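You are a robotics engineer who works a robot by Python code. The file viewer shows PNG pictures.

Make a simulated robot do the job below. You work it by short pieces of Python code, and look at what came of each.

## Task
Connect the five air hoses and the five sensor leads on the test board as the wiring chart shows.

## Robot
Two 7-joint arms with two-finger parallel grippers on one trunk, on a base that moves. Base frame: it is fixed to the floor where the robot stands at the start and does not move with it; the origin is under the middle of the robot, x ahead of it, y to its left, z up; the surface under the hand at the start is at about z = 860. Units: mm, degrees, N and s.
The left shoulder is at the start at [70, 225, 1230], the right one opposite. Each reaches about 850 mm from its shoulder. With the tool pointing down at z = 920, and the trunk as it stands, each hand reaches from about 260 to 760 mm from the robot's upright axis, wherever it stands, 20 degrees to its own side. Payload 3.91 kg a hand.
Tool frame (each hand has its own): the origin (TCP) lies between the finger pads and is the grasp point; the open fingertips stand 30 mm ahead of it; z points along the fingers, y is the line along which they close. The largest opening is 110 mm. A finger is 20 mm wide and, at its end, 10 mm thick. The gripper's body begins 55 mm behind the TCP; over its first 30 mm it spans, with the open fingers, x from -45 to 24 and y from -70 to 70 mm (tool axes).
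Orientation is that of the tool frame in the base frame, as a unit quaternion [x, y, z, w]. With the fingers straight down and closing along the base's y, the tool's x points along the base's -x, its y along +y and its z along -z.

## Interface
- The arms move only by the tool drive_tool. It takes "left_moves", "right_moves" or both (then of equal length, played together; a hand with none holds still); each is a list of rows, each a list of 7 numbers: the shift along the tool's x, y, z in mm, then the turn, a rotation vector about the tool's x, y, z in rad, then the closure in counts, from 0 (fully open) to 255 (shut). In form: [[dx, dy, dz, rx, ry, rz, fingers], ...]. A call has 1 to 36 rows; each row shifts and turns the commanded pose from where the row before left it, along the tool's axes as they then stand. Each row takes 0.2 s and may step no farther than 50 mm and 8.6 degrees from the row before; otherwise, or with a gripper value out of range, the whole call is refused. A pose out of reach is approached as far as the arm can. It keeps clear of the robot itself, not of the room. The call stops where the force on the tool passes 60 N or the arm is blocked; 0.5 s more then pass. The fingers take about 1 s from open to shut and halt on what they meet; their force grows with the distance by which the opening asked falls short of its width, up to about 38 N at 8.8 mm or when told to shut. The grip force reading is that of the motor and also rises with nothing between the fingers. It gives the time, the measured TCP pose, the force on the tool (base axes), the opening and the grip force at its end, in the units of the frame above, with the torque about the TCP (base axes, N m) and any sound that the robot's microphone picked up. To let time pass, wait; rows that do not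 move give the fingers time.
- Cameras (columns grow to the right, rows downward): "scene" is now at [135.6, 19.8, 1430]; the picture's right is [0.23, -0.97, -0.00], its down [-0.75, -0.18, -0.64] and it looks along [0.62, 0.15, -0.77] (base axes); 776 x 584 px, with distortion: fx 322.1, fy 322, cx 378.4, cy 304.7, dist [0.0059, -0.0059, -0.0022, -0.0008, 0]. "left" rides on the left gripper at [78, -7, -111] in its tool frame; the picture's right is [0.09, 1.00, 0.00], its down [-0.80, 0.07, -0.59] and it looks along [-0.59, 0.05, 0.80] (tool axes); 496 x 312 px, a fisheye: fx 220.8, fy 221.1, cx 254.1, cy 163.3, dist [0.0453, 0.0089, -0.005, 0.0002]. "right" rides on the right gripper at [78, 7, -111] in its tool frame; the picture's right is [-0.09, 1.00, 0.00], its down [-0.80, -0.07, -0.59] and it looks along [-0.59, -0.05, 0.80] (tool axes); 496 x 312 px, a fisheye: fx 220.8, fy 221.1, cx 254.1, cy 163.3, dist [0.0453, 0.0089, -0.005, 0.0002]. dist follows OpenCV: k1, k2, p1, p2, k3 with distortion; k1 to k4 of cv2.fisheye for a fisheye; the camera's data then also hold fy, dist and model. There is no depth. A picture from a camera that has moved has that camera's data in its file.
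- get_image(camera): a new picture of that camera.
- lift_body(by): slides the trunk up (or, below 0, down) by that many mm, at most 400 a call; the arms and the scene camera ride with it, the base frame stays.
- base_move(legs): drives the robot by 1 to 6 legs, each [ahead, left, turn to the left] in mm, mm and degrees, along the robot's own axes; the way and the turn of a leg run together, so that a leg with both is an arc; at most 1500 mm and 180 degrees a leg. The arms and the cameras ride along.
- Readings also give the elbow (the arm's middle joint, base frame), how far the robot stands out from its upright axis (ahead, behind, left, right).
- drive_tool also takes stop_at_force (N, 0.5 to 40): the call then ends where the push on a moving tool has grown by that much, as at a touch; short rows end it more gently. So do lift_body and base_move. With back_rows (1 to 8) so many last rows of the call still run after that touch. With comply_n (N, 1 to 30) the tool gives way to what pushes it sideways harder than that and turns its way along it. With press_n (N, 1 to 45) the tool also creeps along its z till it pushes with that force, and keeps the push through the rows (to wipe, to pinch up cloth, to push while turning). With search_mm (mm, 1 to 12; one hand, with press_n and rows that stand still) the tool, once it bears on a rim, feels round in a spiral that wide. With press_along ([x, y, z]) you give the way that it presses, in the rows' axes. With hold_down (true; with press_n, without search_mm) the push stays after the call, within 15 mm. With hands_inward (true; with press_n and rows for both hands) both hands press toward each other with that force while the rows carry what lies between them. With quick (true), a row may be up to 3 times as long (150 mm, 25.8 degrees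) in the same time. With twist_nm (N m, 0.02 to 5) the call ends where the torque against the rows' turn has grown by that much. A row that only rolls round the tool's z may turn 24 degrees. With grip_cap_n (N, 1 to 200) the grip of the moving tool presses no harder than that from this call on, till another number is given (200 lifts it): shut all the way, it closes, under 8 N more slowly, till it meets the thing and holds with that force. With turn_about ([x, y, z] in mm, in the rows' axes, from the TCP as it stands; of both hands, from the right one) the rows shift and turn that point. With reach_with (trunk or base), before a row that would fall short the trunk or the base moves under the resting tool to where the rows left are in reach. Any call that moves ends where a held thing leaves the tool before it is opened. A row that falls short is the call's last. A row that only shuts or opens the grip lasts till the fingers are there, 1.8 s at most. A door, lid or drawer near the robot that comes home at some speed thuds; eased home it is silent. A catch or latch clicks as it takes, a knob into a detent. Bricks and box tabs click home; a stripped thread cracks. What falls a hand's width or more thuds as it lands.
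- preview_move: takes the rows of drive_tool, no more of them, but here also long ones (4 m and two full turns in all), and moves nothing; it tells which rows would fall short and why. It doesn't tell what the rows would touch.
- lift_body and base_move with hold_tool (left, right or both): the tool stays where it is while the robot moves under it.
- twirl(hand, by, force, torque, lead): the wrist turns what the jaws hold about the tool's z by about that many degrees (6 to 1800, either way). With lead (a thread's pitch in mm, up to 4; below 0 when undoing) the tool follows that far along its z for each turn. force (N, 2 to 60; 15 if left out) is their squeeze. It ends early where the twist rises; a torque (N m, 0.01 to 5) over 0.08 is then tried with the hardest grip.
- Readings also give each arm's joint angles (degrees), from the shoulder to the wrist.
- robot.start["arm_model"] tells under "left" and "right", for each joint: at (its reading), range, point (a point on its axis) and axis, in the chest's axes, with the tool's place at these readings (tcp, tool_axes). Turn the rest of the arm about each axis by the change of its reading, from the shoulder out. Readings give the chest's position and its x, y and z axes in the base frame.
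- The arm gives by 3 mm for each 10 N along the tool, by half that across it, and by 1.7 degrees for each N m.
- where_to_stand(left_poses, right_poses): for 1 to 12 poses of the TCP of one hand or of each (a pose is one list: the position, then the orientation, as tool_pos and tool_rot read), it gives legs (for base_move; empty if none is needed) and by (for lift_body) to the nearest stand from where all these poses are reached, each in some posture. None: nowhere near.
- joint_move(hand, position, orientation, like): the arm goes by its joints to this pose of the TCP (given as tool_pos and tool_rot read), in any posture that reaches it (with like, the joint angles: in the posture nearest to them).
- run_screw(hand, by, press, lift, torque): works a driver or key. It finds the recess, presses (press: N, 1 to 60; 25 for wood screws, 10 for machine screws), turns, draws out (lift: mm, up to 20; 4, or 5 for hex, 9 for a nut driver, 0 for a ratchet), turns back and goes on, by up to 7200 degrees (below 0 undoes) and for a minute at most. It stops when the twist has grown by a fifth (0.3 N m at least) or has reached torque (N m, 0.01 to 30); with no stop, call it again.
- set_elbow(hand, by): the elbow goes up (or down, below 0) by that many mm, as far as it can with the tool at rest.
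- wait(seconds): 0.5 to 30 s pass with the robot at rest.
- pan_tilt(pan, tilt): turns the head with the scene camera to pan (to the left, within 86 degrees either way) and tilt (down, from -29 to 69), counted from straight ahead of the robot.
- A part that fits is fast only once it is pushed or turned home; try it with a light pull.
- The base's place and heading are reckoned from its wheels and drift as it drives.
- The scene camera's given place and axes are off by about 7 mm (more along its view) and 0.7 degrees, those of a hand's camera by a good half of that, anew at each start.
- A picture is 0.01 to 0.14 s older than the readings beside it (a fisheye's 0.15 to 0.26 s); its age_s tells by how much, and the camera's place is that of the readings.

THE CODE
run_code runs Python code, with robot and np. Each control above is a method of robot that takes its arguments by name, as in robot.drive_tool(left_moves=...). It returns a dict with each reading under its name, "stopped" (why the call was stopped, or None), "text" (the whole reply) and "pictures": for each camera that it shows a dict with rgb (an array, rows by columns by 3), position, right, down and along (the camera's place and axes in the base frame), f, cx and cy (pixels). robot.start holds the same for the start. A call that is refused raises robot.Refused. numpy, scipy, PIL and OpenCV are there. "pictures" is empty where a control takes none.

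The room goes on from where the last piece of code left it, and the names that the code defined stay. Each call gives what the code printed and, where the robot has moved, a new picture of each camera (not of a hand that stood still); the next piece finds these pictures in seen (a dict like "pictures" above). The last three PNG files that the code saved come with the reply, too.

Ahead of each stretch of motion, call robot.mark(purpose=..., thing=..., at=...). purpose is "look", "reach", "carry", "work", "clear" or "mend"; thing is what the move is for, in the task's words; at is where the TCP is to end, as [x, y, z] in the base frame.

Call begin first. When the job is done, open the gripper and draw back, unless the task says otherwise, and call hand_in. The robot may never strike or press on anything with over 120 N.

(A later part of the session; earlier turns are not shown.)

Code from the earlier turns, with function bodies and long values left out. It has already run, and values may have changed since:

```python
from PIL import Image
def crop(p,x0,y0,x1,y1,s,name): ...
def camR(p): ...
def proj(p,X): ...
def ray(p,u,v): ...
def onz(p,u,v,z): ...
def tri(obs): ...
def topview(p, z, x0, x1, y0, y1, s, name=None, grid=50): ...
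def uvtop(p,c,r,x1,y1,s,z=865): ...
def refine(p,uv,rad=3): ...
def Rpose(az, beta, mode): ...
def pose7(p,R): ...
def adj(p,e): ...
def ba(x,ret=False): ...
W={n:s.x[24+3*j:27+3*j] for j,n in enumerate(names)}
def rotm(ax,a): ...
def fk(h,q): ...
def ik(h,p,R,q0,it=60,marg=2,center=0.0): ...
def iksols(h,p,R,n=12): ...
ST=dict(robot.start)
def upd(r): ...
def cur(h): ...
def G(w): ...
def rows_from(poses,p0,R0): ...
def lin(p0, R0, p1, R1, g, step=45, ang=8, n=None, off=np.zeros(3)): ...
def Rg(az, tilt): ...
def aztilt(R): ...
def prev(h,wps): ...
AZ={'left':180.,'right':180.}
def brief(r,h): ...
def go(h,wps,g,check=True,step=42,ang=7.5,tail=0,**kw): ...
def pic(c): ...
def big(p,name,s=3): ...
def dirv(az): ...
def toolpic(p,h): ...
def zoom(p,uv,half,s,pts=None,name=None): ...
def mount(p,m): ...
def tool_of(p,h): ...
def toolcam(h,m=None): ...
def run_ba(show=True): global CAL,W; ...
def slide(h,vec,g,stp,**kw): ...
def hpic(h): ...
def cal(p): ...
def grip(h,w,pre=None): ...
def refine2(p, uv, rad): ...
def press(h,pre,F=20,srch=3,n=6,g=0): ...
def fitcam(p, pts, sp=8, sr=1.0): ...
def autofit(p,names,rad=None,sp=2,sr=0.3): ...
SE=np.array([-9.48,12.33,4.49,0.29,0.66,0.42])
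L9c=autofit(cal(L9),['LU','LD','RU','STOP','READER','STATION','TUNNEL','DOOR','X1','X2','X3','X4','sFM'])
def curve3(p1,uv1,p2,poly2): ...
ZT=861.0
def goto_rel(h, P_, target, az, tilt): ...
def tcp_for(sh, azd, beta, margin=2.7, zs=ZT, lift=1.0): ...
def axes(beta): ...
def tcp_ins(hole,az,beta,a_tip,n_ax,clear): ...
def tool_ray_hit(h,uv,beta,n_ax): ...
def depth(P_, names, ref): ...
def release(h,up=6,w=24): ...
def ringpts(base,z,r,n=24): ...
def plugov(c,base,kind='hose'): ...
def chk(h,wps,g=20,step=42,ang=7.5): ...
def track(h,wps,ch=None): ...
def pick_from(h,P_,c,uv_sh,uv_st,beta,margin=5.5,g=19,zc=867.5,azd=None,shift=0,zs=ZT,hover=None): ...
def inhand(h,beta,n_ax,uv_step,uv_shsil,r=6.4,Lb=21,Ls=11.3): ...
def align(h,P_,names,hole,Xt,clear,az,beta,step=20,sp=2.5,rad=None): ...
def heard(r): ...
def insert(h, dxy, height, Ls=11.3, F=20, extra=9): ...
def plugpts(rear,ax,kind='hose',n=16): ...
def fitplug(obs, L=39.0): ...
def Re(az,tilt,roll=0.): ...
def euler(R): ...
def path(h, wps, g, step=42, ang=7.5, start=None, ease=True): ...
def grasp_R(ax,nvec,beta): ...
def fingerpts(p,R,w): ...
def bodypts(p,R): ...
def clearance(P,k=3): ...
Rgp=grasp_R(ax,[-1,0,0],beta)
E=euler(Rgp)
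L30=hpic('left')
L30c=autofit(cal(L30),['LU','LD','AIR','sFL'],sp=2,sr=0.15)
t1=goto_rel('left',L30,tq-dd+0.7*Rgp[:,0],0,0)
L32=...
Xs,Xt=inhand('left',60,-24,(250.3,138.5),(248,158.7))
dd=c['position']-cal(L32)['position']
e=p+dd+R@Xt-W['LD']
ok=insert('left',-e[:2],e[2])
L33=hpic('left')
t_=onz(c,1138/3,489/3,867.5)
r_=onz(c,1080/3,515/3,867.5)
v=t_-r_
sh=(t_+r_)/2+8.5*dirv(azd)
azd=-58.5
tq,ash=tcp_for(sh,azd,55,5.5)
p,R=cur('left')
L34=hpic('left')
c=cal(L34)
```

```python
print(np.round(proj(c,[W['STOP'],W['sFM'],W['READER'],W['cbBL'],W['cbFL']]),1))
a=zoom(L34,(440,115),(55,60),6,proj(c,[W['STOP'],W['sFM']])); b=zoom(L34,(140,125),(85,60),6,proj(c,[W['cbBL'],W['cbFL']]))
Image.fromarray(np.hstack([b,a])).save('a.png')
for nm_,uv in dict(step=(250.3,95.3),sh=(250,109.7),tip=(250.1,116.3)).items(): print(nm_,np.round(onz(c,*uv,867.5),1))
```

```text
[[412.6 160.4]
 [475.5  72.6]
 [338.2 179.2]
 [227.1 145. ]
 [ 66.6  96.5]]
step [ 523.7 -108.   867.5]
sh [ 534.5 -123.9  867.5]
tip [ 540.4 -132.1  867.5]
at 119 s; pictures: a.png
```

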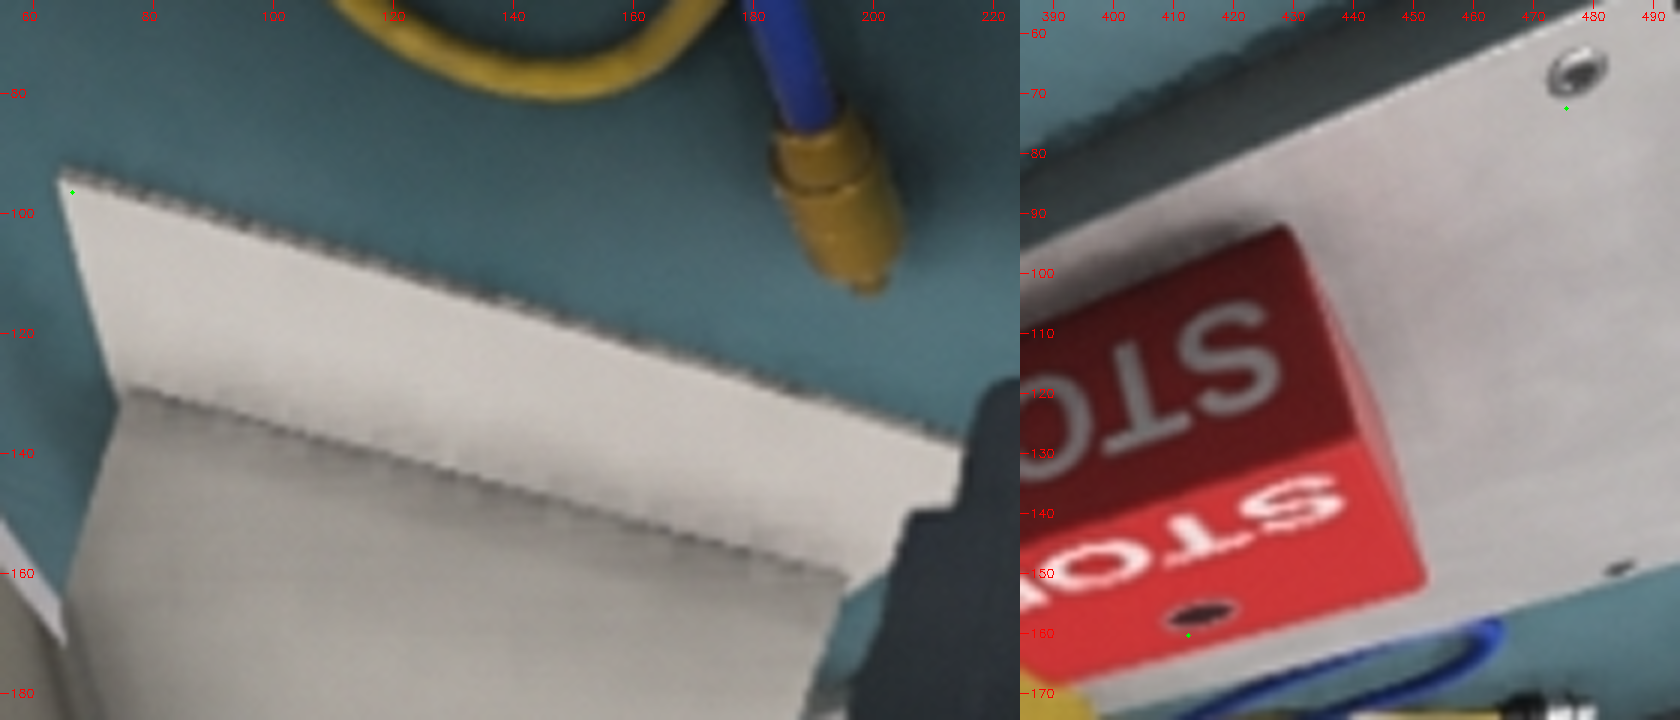

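```python
L34c=fitcam(cal(L34),[(W['STOP'],414.6,157),(W['sFM'],477.3,66.3),(W['sBM'],484.3,149.2),(W['cbFL'],64.5,93.5)],3,0.25)
def pick_from(h,P_,c,uv_sh,uv_st,beta,margin=5.5,g=20,zc=867.5,azd=None,shift=0,zs=ZT,over=4,wr=(11,14)):
    s_=onz(c,*uv_sh,zc); st_=onz(c,*uv_st,zc); v=s_-st_; az_=np.degrees(np.arctan2(v[1],v[0]))
    print('shoulder',np.round(s_,1),'dir',round(az_,1),'len',round(np.linalg.norm(v),1))
    if azd is not None: az_=azd
    az_cam=az_-180; az_cam+=360*np.round((AZ[h]-az_cam)/360)
    tc_,ash=tcp_for(s_+shift*dirv(az_),az_,beta,margin,zs=zs)
    t1=cur(h)[0]+tc_-tool_true(P_,c,h)[0]; print('aim',np.round(t1,1))
    r=go(h,[(t1+[0,0,13],az_cam,beta-90)],g,step=15,ang=4)
    if r is None: return None
    p,R=cur(h); dz=p[2]-t1[2]; dn=lambda d_:[float(v) for v in R.T@np.array([0,0,-d_])]+[0.,0.,0.,G(g)]
    r=upd(robot.drive_tool(**{h+'_moves':[dn((dz-3)/3)]*3+[dn(1.3)]*int(np.ceil((4+over)/1.3))},stop_at_force=2.5)); brief(r,h)
    print('touch at',round(cur(h)[0][2]-t1[2],1),'from the aim' if r['stopped'] else 'NO TOUCH')
    if r['stopped'] and cur(h)[0][2]>t1[2]+3.5: print('met something early'); return None
    r=grip(h,0,pre=[0,0,1.0] if r['stopped'] else None)
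    return r if wr[0]<ST[h+'_width']<wr[1] else None
def tool_true(P_,c,h):
    tc=toolcam(h); U,_,Vt=np.linalg.svd(camR(c).T@camR(tc)); R=U@Vt
    return c['position']-R@tc['position'],R
print(tool_true(L34,L34c,'left')[0],tool_of(L34,'left')[0],cur('left')[0])
r=pick_from('left',L34,L34c,(250,109.7),(250.3,95.3),55,g=22)
L35=hpic('left')
if r:
    tq=tcp_ins(W['AIR'],60,55,41.4,-23.3,130); print(tq)
    robot.mark(purpose="carry", thing="third air hose's plug to AIR OUT", at=[float(v) for v in tq-[0,0,143]])
    p=cur('left')[0]; az0=AZ['left']
    r=go('left',[(p+[-6,30,14],az0-2,-34),((520,20,950),az0-12,-25),((545,130,1060),90,20),(tq+[-25,10,10],62,53)],0,step=35,ang=6.5)
    L36=hpic('left'); S12=pic('scene'); R11=hpic('right')
    big(L36,'a.png'); crop(S12,170,130,530,430,4,'b.png'); big(R11,'c.png')
```

```text
cam fix [ 1.97 -3.04  1.87  0.18 -0.14  0.04] res [0.5, 0.2, 0.4, 0.0]
[ 526.27422124 -108.19577961  922.36940782] [ 524.12304407 -105.33866294  920.66107339] [ 525.1 -106.1  919.9]
shoulder [ 538.2 -128.7  867.5] dir -55.6 len 19.5
aim [ 520.  -101.8  889.3]
t=120.5 left p=[ 520.3 -101.9  904.4] az=124.3 tilt=-35.0 roll=0.1 F=[0.8, -0.1, -0.1] w=21.9 gf=0.1 q=[81.6, 17.4, -100.6, 90.6, -41.9, -16.8, 99.6] elbow=[358.2, 293.7, 1187.9] stop=None
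   > left joints allow a turn about the tool's z of: [310.0, -130.0]
t=122.3 left p=[ 519.8 -101.5  890.6] az=124.3 tilt=-35.0 roll=0.1 F=[0.3, -1.0, 0.2] w=21.9 gf=0.0 q=[80.2, 17.1, -101.3, 89.5, -40.4, -17.2, 98.1] elbow=[359.2, 295.7, 1181.9] stop=stopped in row 6 (left hand): the force on the tool changed by as much as was asked; the commanded pose now lies on the row's line, as far along as the tool got
   > left joints allow a turn about the tool's z of: [300.0, -140.0]
   > stopped in row 6 (left hand): the force on the tool changed by as much as was asked; the commanded pose now lies on the row's line, as far along as the tool got
touch at 1.3 from the aim
t=123.1 left p=[ 519.7 -101.6  891.9] az=124.3 tilt=-35.0 roll=0.1 F=[0.1, 0.1, -0.5] w=12.2 gf=38.0 q=[80.3, 17.1, -101.2, 89.6, -40.7, -17.1, 98.2] elbow=[359.2, 295.7, 1181.9] stop=None
   > left joints allow a turn about the tool's z of: [300.0, -140.0]
[ 634.92118777  236.37386207 1074.1924635 ]
t=127.5 left p=[ 609.9  247.  1083.3] az=62.0 tilt=53.1 roll=0.0 F=[-0.1, -0.1, -0.8] w=12.6 gf=37.9 q=[126.7, 0.2, -146.5, 84.5, -78.6, 4.1, 39.7] elbow=[320.4, 214.5, 1401.5] stop=None
   > left joints allow a turn about the tool's z of: [210.0, -130.0]
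at 128 s; pictures: scene, left, a.png, b.png, c.png
```

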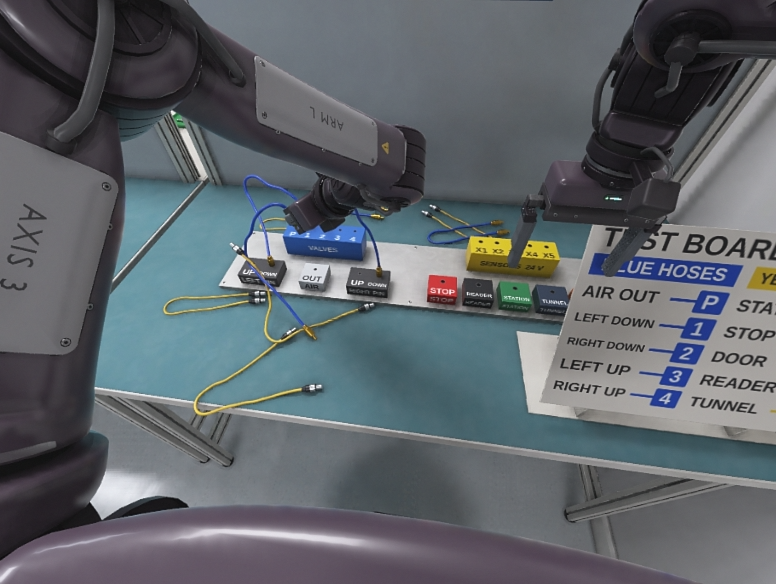

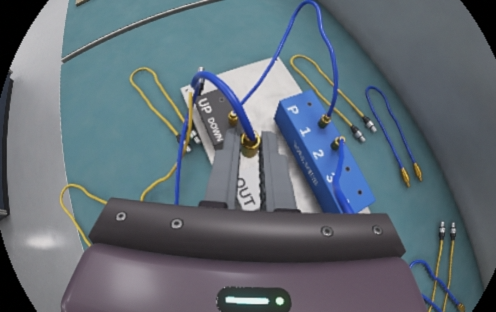

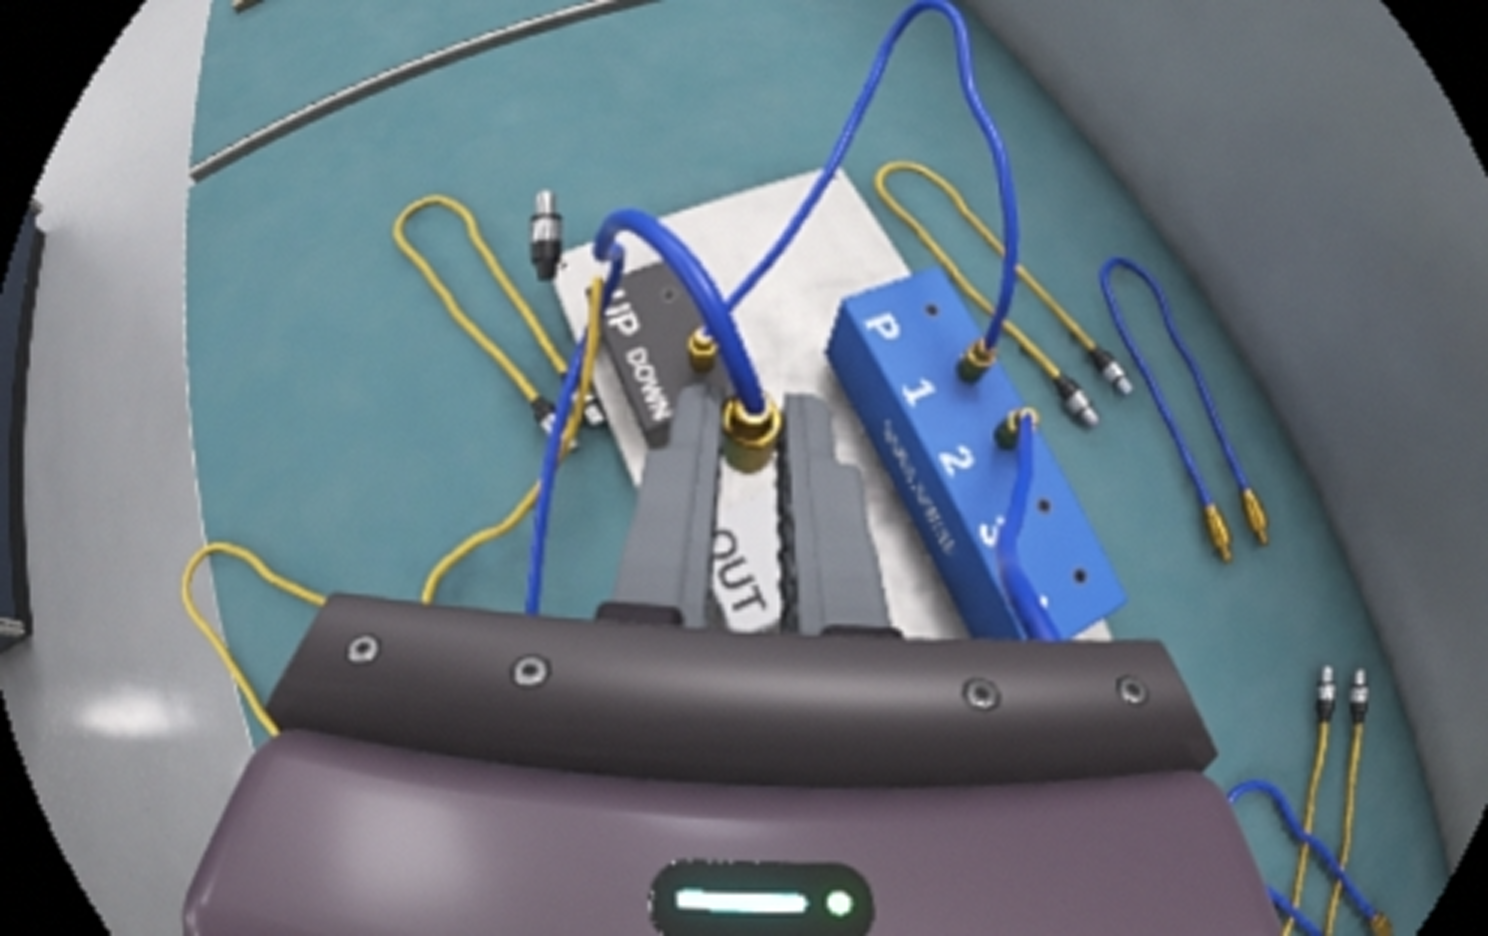

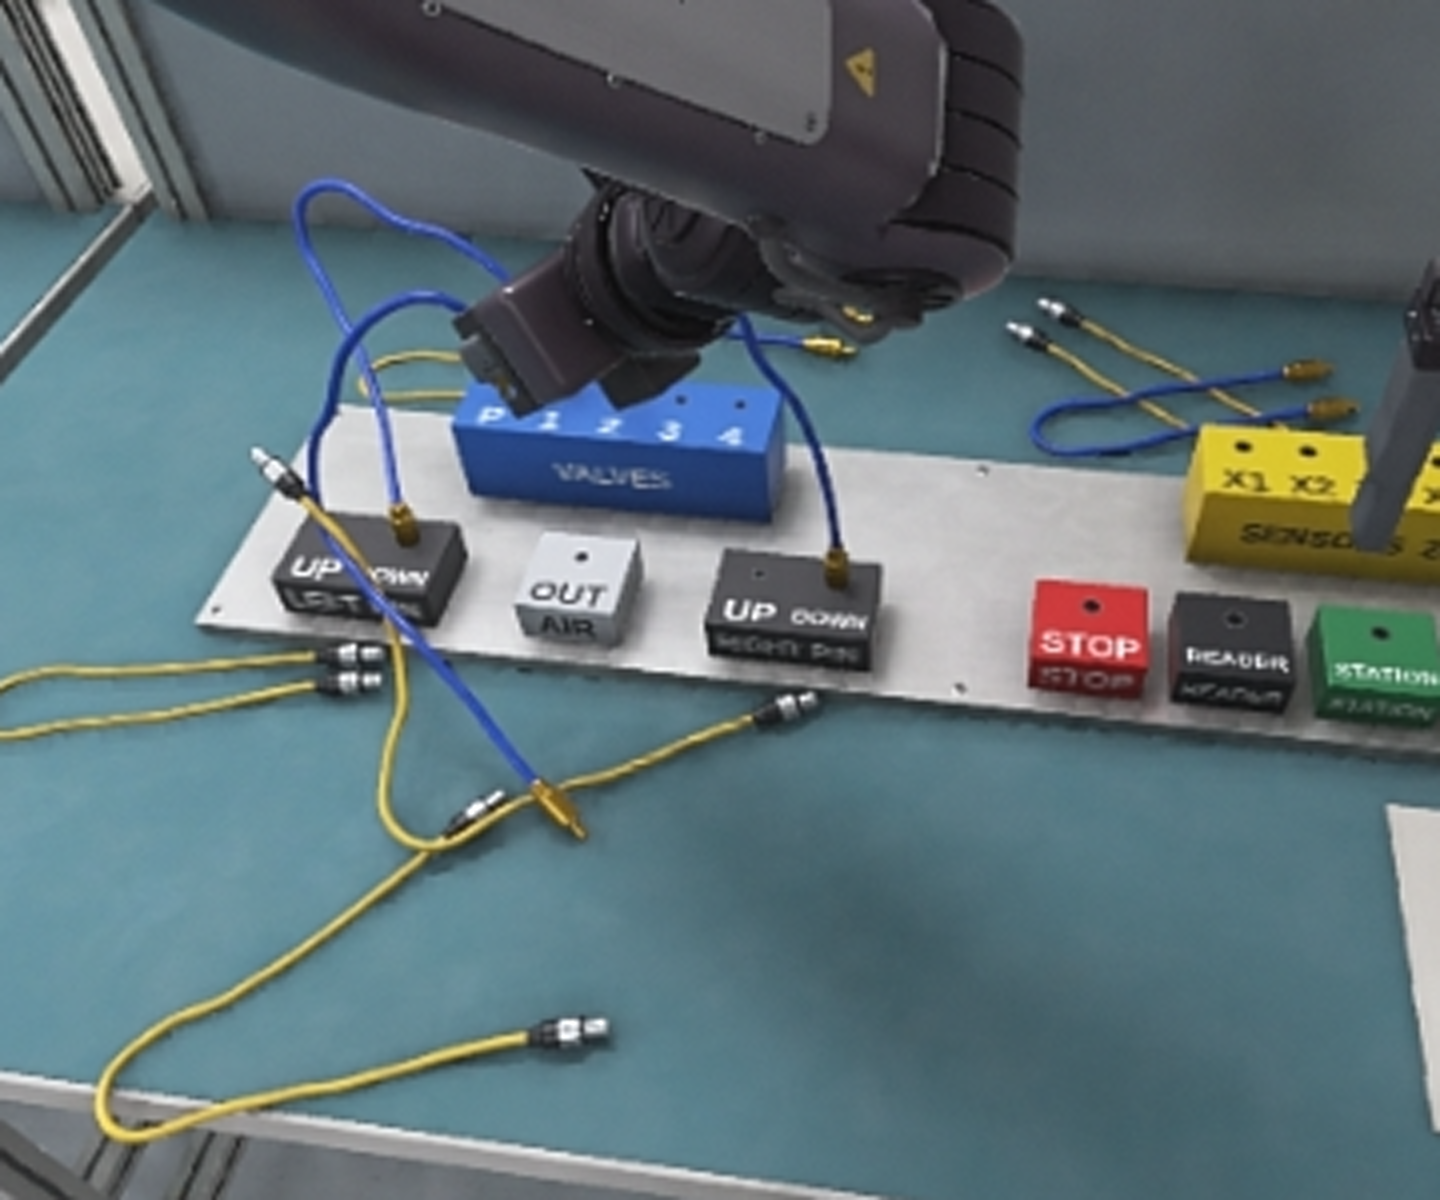

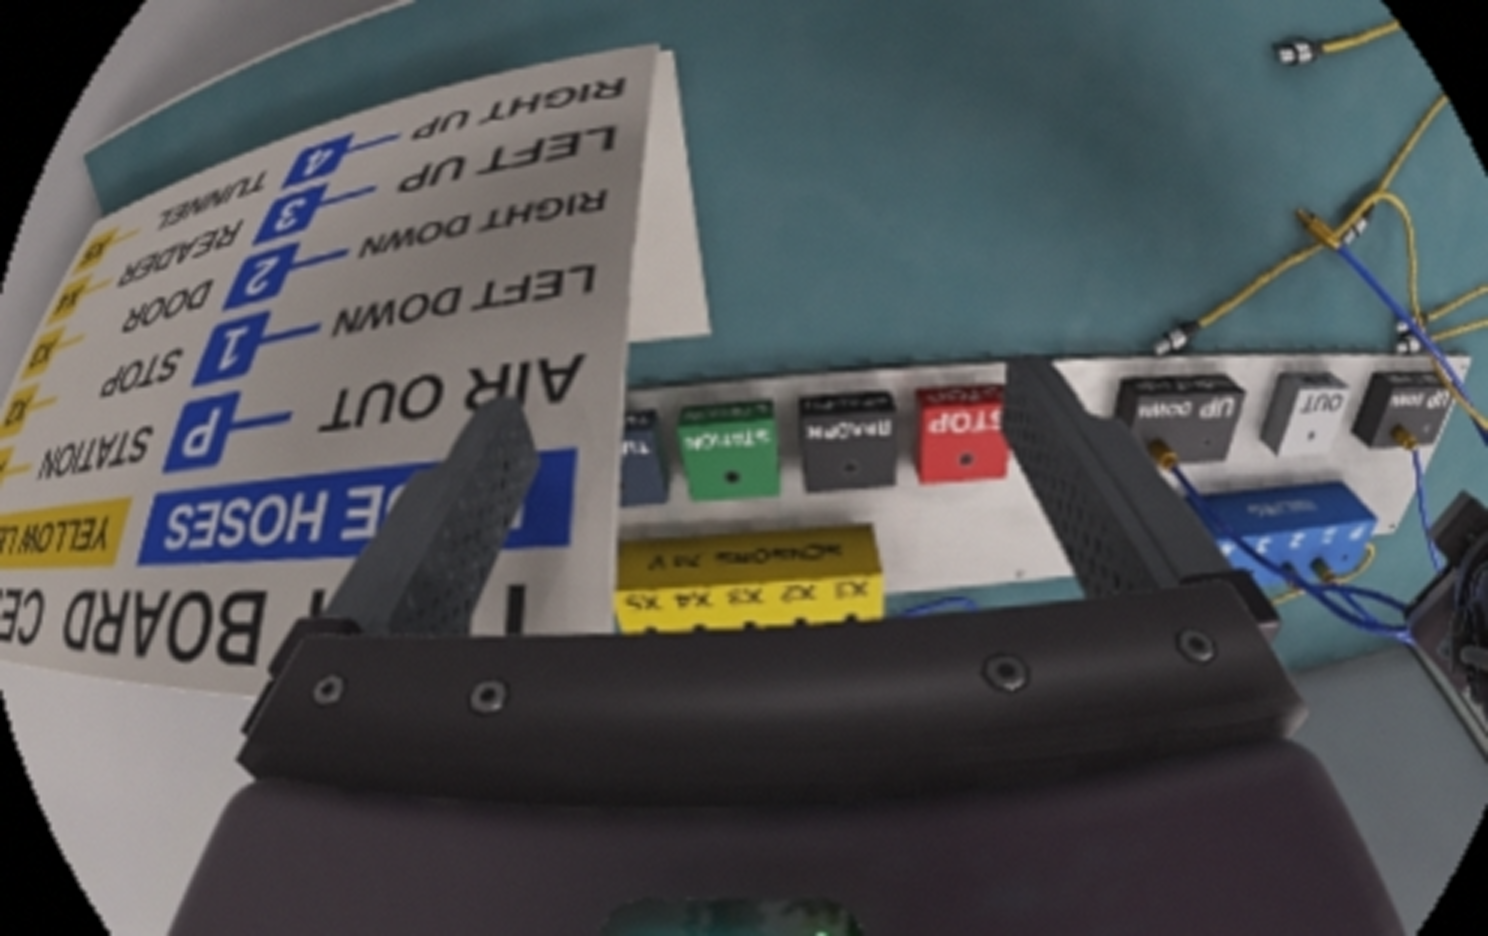

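```python
L36=hpic('left'); S12=pic('scene'); R11=hpic('right')
zoom(L36,(190,130),(90,85),6,None,'a.png'); crop(S12,185,185,385,425,5,'b.png'); zoom(R11,(440,100),(56,70),7,None,'c.png')
```

```text
at 131 s; pictures: a.png, b.png, c.png
```

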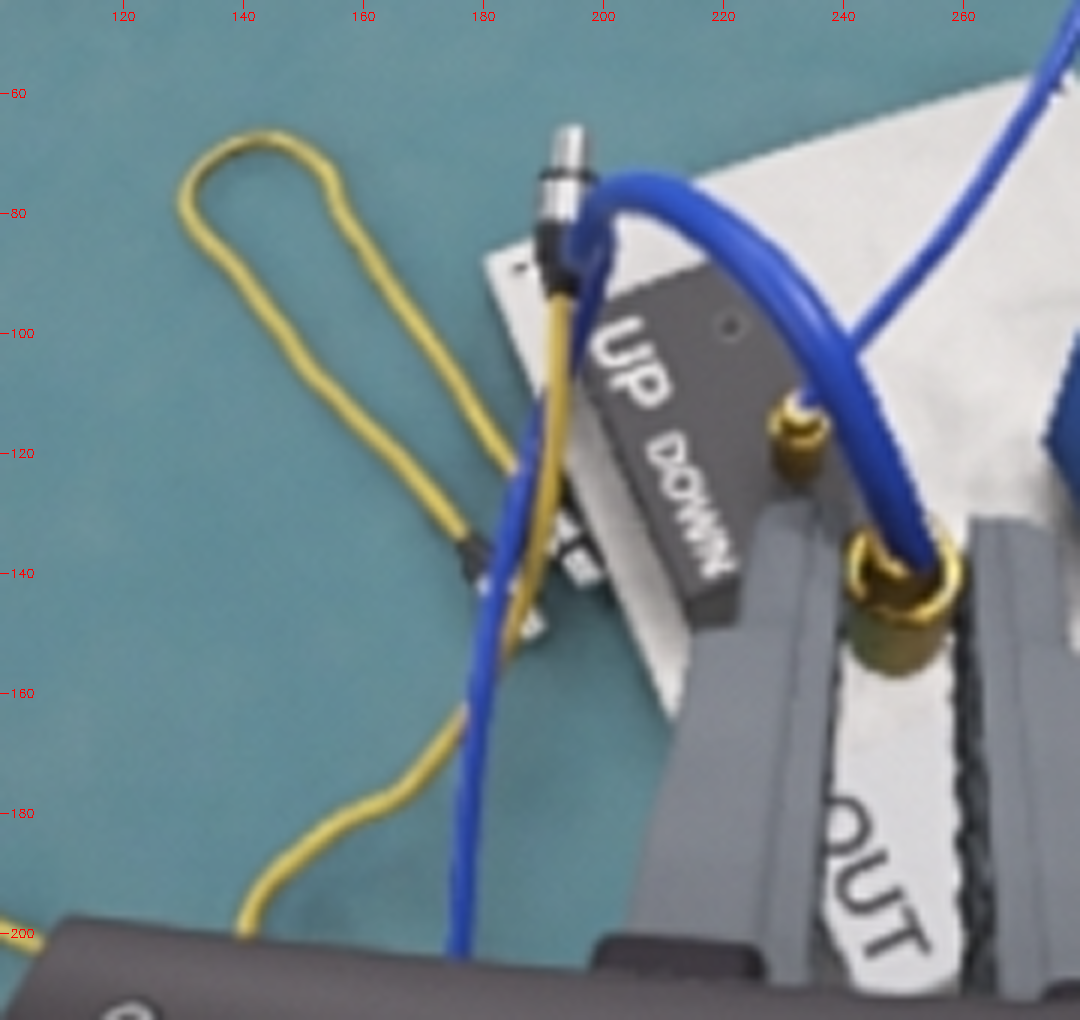

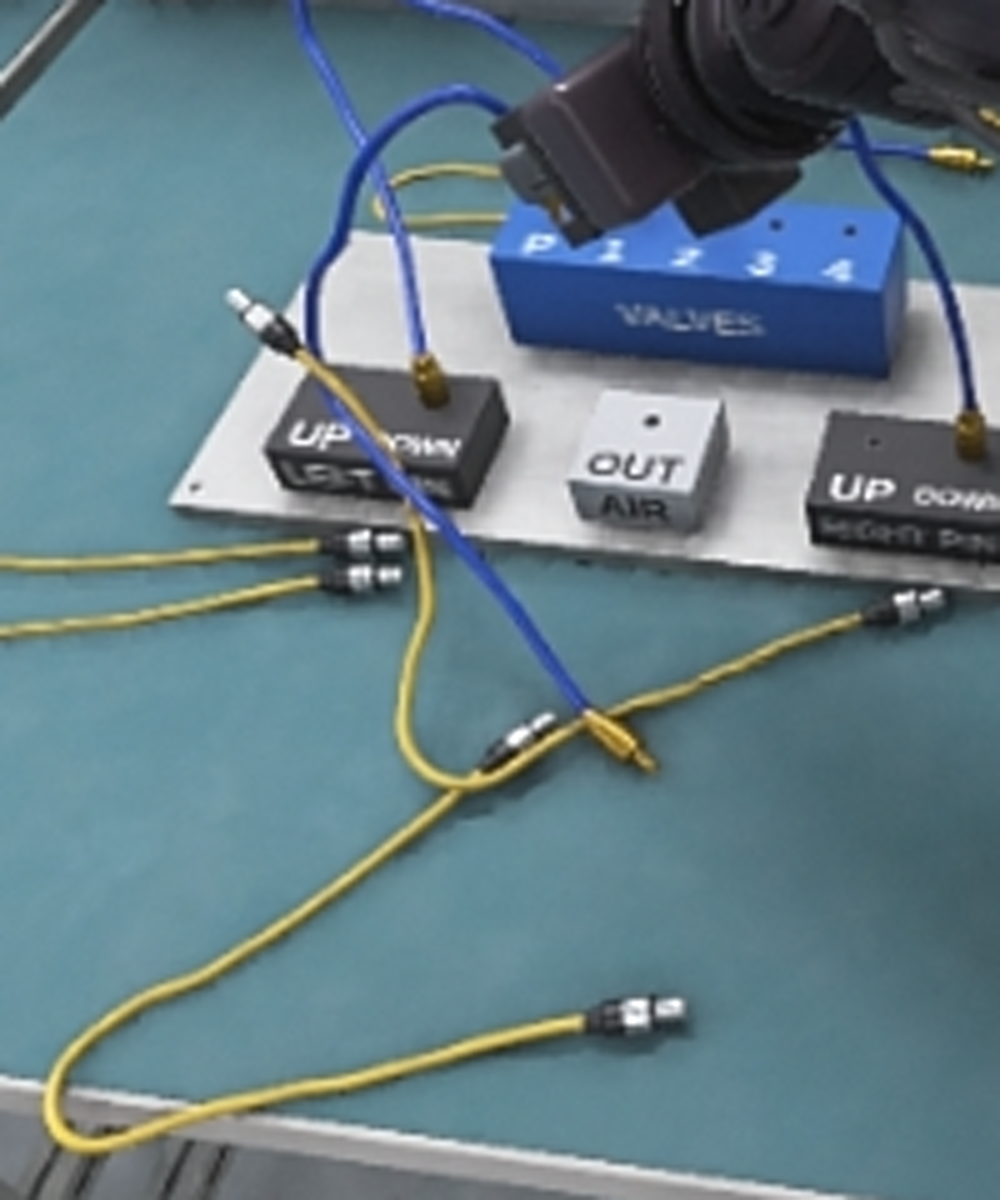

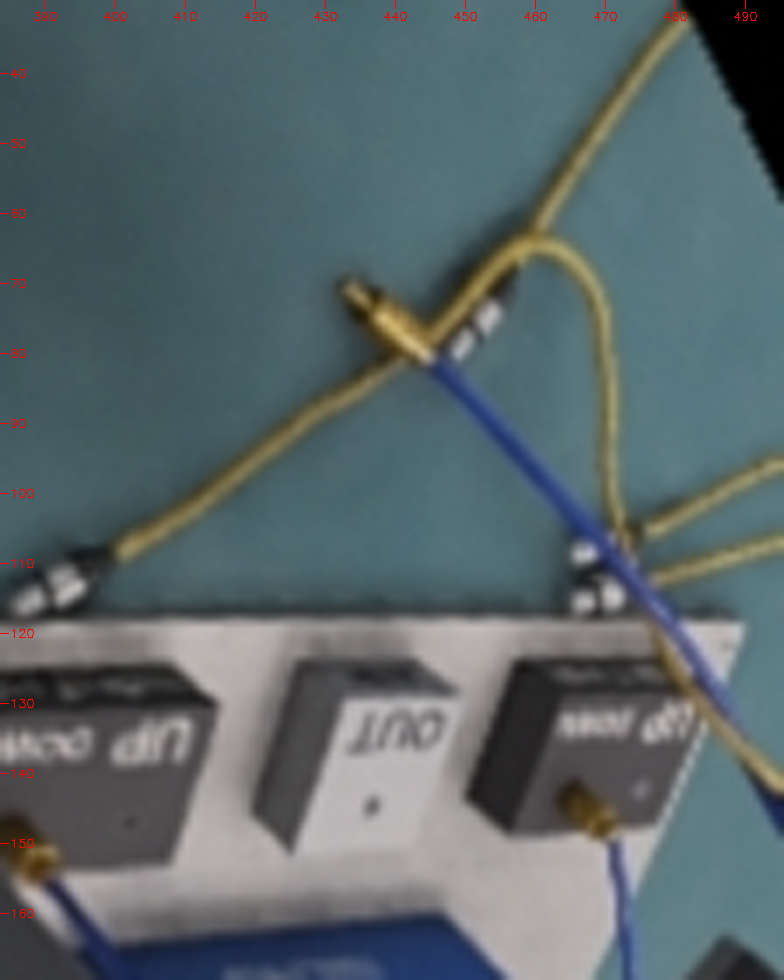

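```python
robot.mark(purpose="mend", thing="third air hose, shed the sensor lead", at=[560,200,1180])
wp=[((570,215,1130),55,48),((555,200,1185),45,45)]
chk('left',wp)
r=go('left',wp,0,step=22,tail=3)
L37=hpic('left'); S13=pic('scene'); R12=hpic('right')
big(L37,'a.png'); crop(S13,150,100,450,425,4,'b.png')
```

```text
5 1 every row is in reach
t=133.5 left p=[ 554.4  198.9 1184.6] az=45.2 tilt=44.7 roll=-0.1 F=[-0.4, 0.6, -0.4] w=12.6 gf=38.0 q=[148.8, 9.9, -137.2, 103.4, -74.6, 11.7, 27.9] elbow=[238.2, 261.0, 1486.9] stop=None
   > left joints allow a turn about the tool's z of: [200.0, -140.0]
at 134 s; pictures: scene, left, a.png, b.png
```

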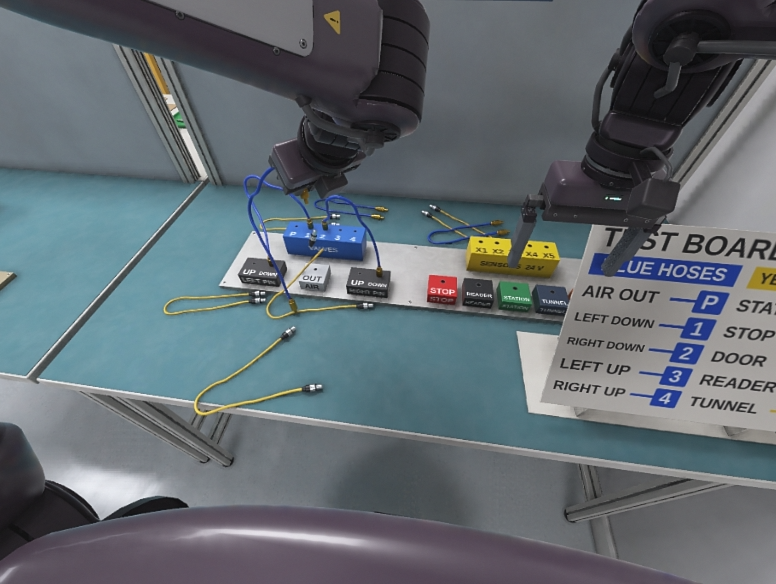

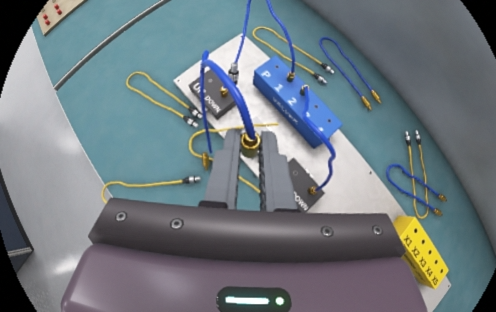

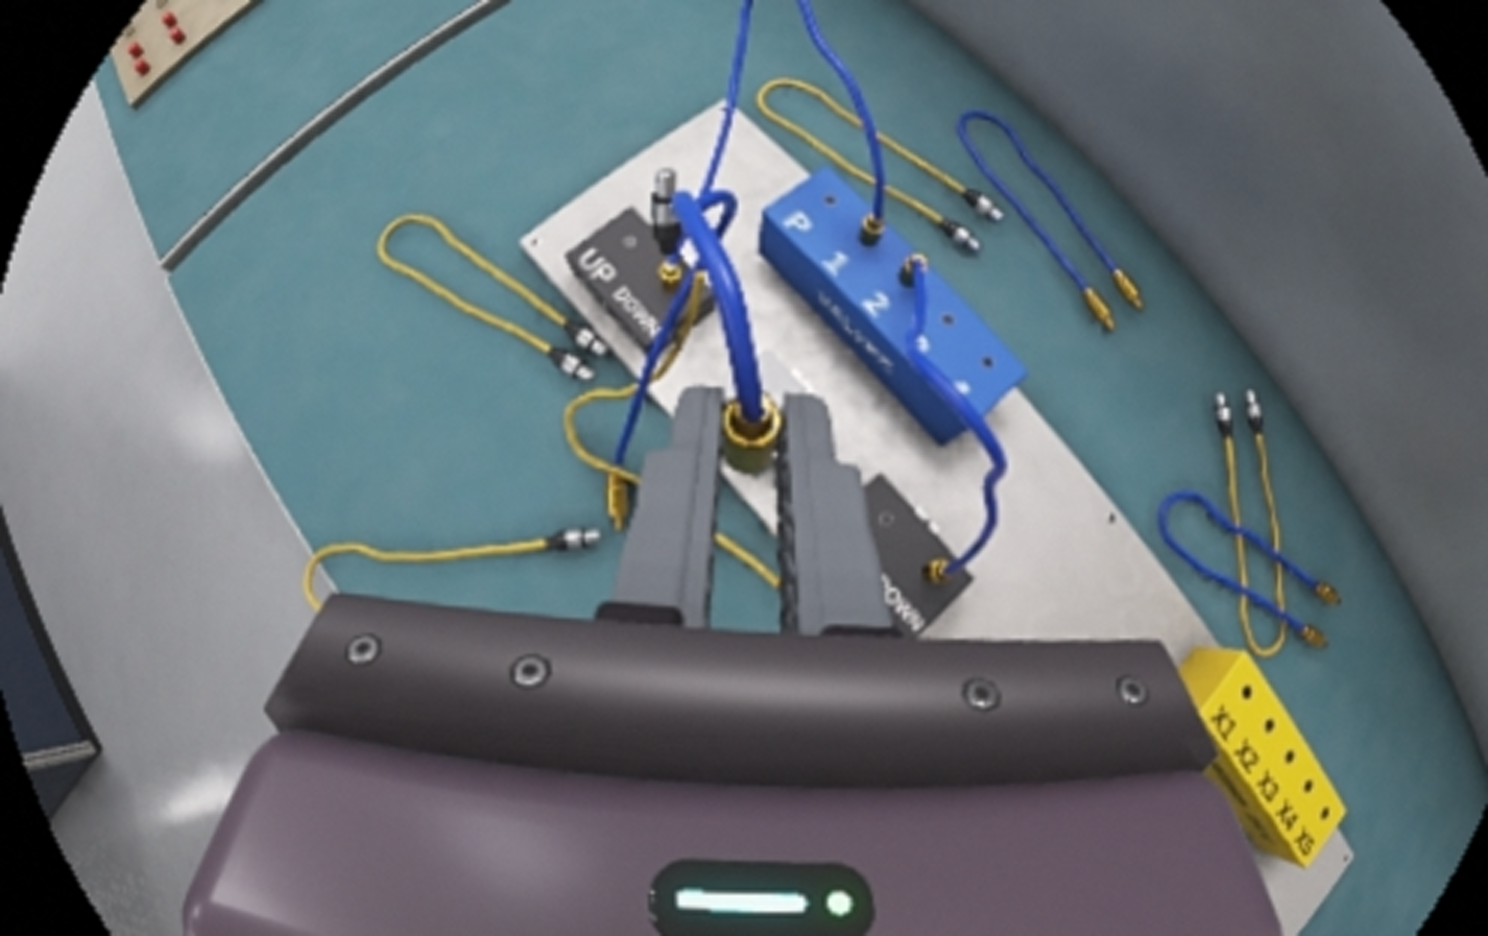

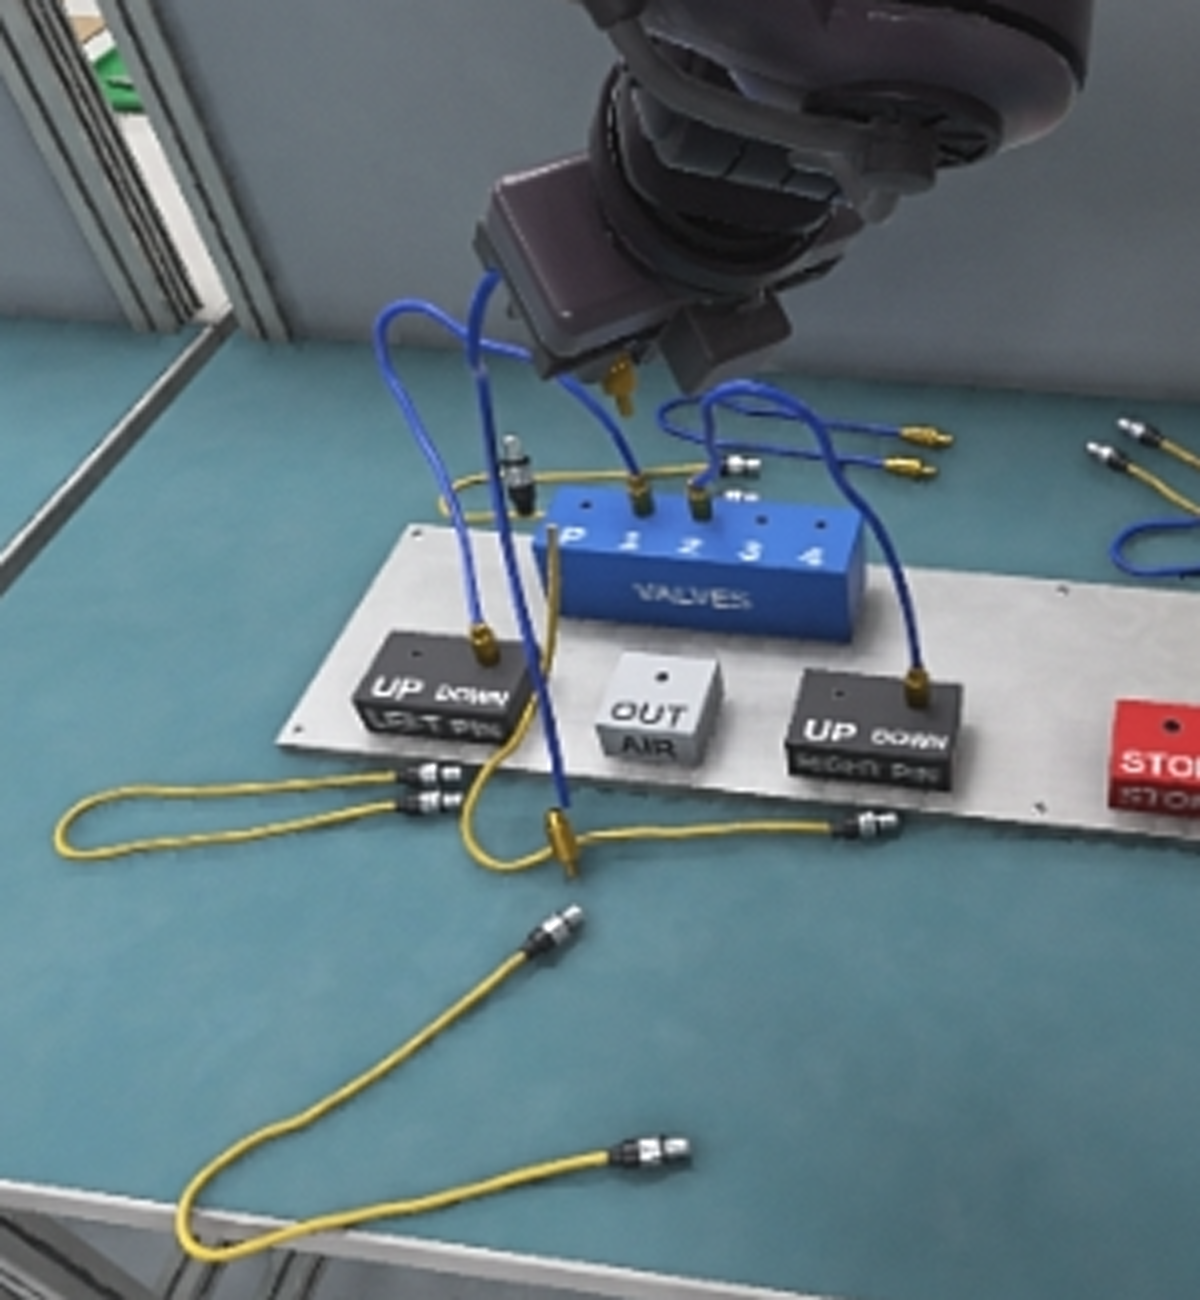

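```python
L37=hpic('left'); S13=pic('scene'); R12=hpic('right')
big(L37,'a.png'); crop(S13,150,150,450,425,4,'b.png'); zoom(R12,(430,110),(66,80),6,None,'c.png')
```

```text
at 136 s; pictures: a.png, b.png, c.png
```

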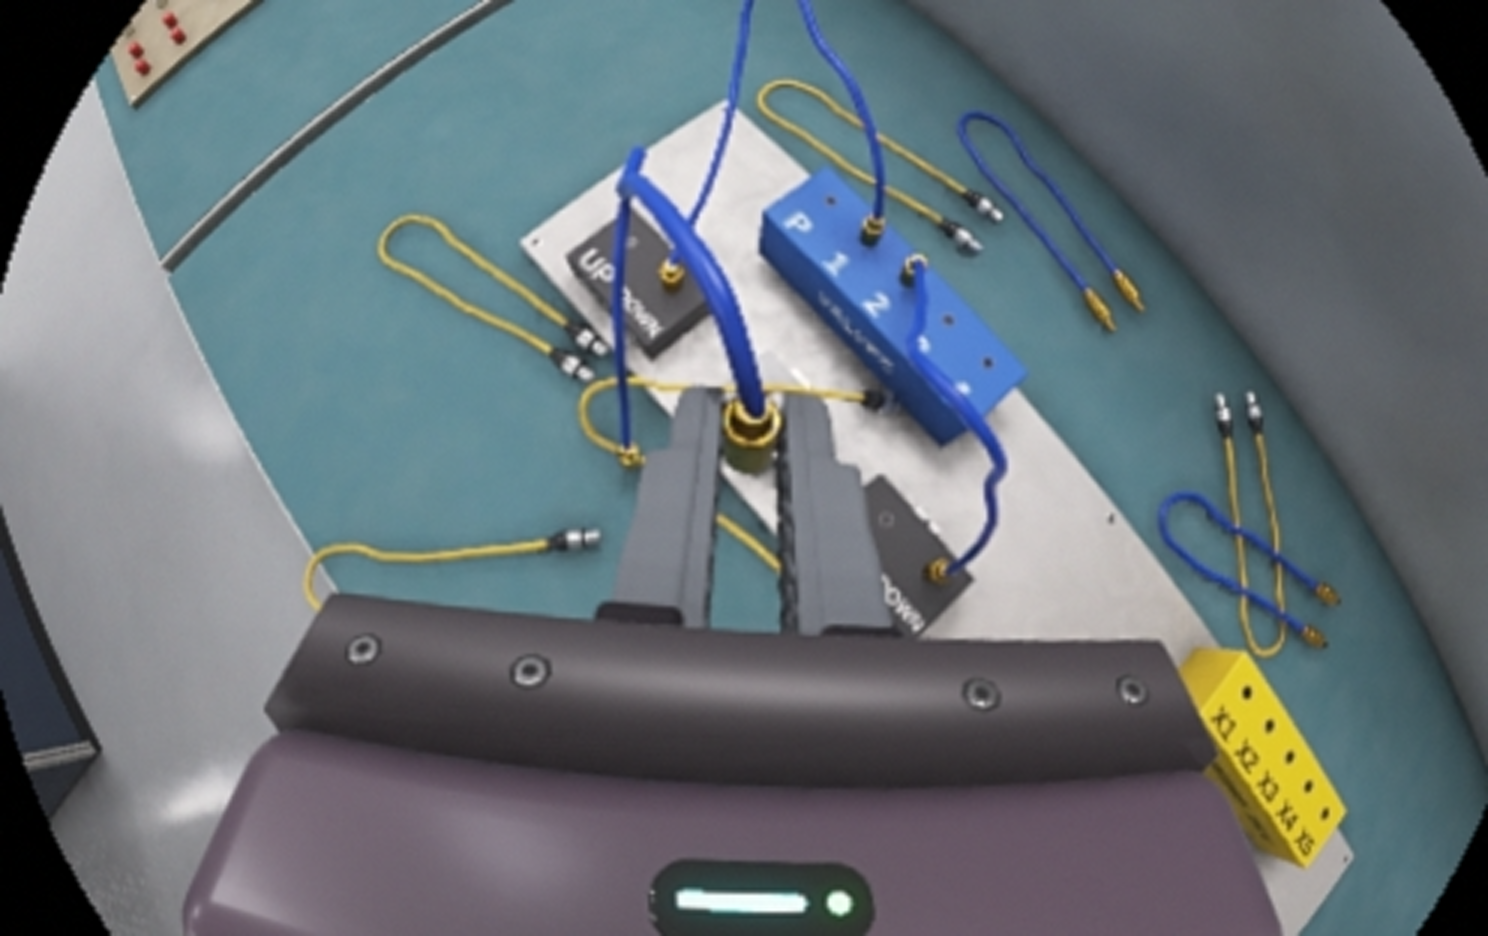

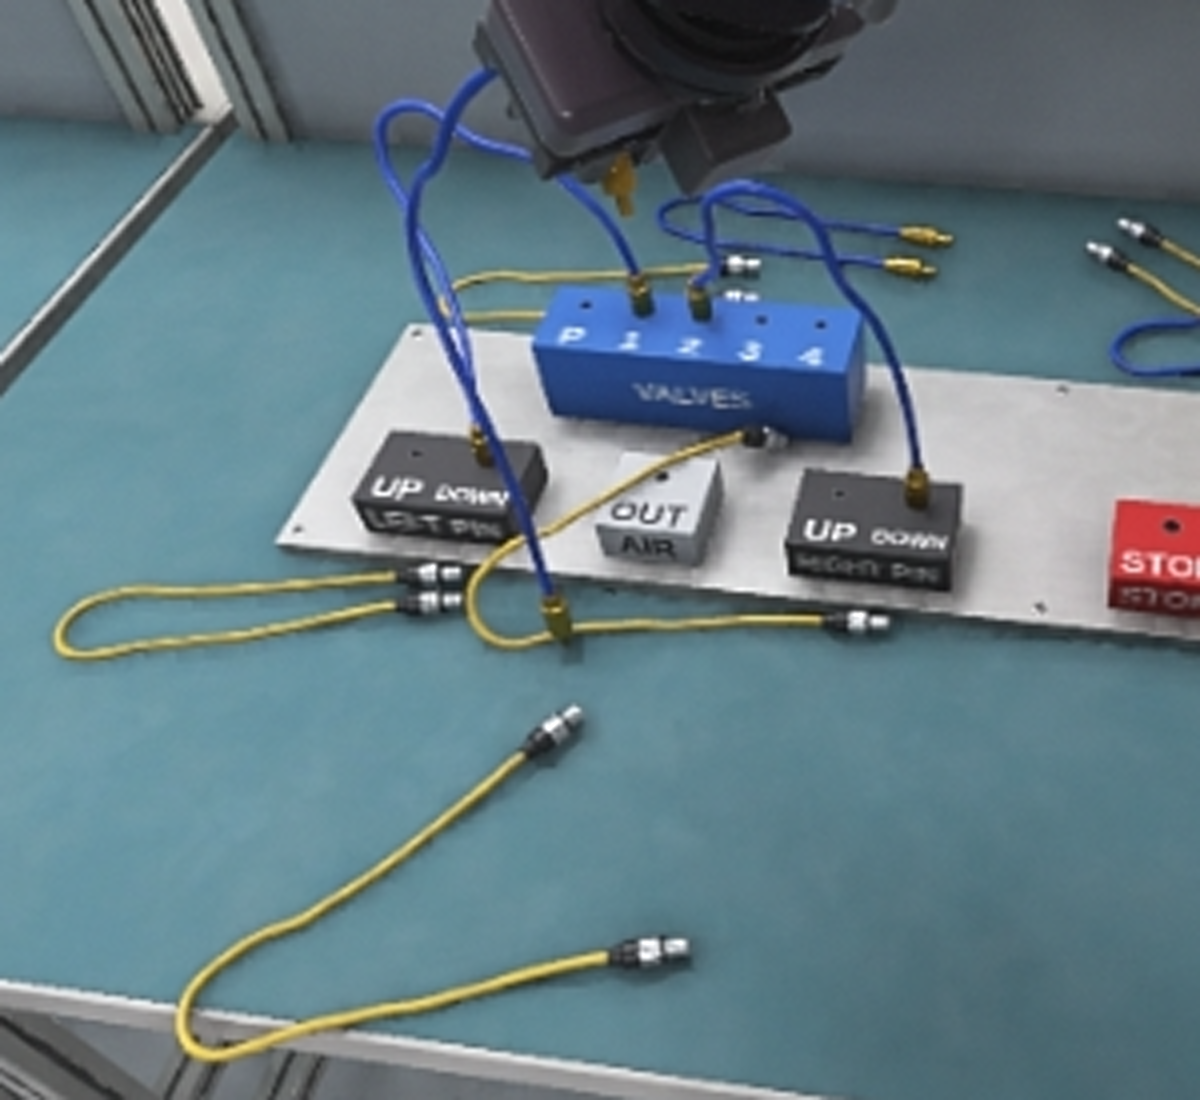

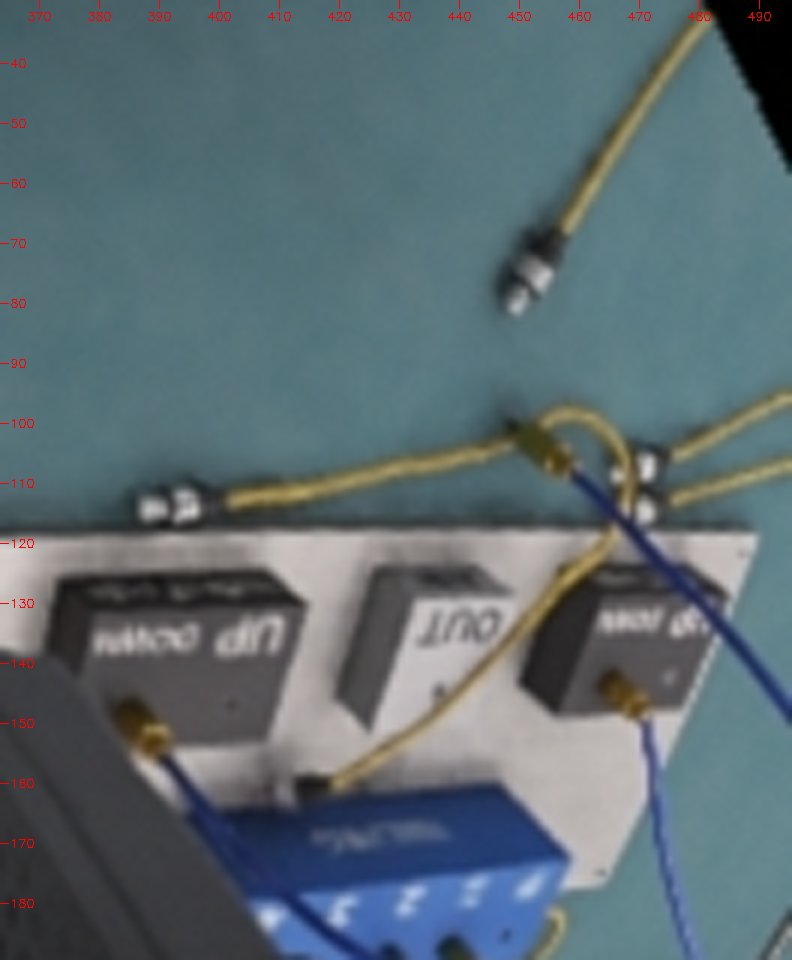

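```python
S13c=autofit(adj(S13,SE),['RU','LU','STOP','READER','STATION','TUNNEL','P','3','4','X1','X2','X4','X5','sFM','sFL'],rad=2,sp=6,sr=0.5)
topview(S13c,864,300,760,-50,620,2,'a.png')
for uv in [(825,621),(740,619),(660,626),(600,628),(510,645)]: print(np.round(onz(S13c,150+(uv[0]-1.5)/4,150+(uv[1]-1.5)/4,864),1))
def go2(wl,gl,wr,gr,step=42,ang=7.5,run=True,**kw):
    pl=path('left',wl,gl,step,ang); pr=path('right',wr,gr,step,ang); n=max(len(pl),len(pr))
    pl+=[pl[-1]]*(n-len(pl)); pr+=[pr[-1]]*(n-len(pr))
    a,b=rows_from(pl,*cur('left')),rows_from(pr,*cur('right'))
    t=robot.preview_move(left_moves=a[:36],right_moves=b[:36])['text']; print(n,t)
    if 'every row is in reach' not in t or not run: return None
    for i in range(0,n,36):
        r=upd(robot.drive_tool(left_moves=a[i:i+36],right_moves=b[i:i+36],**kw))
        if r['stopped']: break
    AZ['left']=wl[-1][1]; AZ['right']=wr[-1][1]; brief(r,'left'); brief(r,'right'); return r
AZ['right']=-180.
wl=[((540,240,1240),38,47),((520,330,1255),25,50)]
wr=[((455,-60,1110),-150,-8),((500,90,1010),-105,-25),((560,228,935),-82,-35)]
go2(wl,0,wr,24,run=False); track('right',wr)
```

```text
cam fix [ 0.9  -2.82  1.47  0.15  0.12  0.13] res [0.2, 0.2, 0.1, 0.2, 0.1, 0.0, 0.2, 0.0, 0.2, 0.1, 0.2, 0.0, 0.2, 0.3, 0.4]
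[582.6 148.  864. ]
[577.1 197.  864. ]
[565.5 241.4 864. ]
[559.1 275.3 864. ]
[539.8 322.4 864. ]
16 every row is in reach
2 [ 457. -101. 1134.] [ 136.   28. -116.  107.  -73.   34.  149.] 0.0 [ 269. -349. 1426.]
5 [ 458.  -31. 1092.] [ 126.   24. -109.  108.  -67.   22.  138.] 0.0 [ 306. -329. 1393.]
8 [ 477.   31. 1048.] [ 112.   20. -104.  102.  -62.   11.  117.] 0.0 [ 342. -312. 1338.]
11 [508. 112. 997.] [ 96.  12. -98.  85. -56.   9.  87.] 0.0 [ 370. -267. 1262.]
14 [553. 213. 943.] [  86.  -13. -102.   42.  -52.   26.   58.] 0.0 [ 361. -138. 1212.]
at 136 s; pictures: scene, a.png
```

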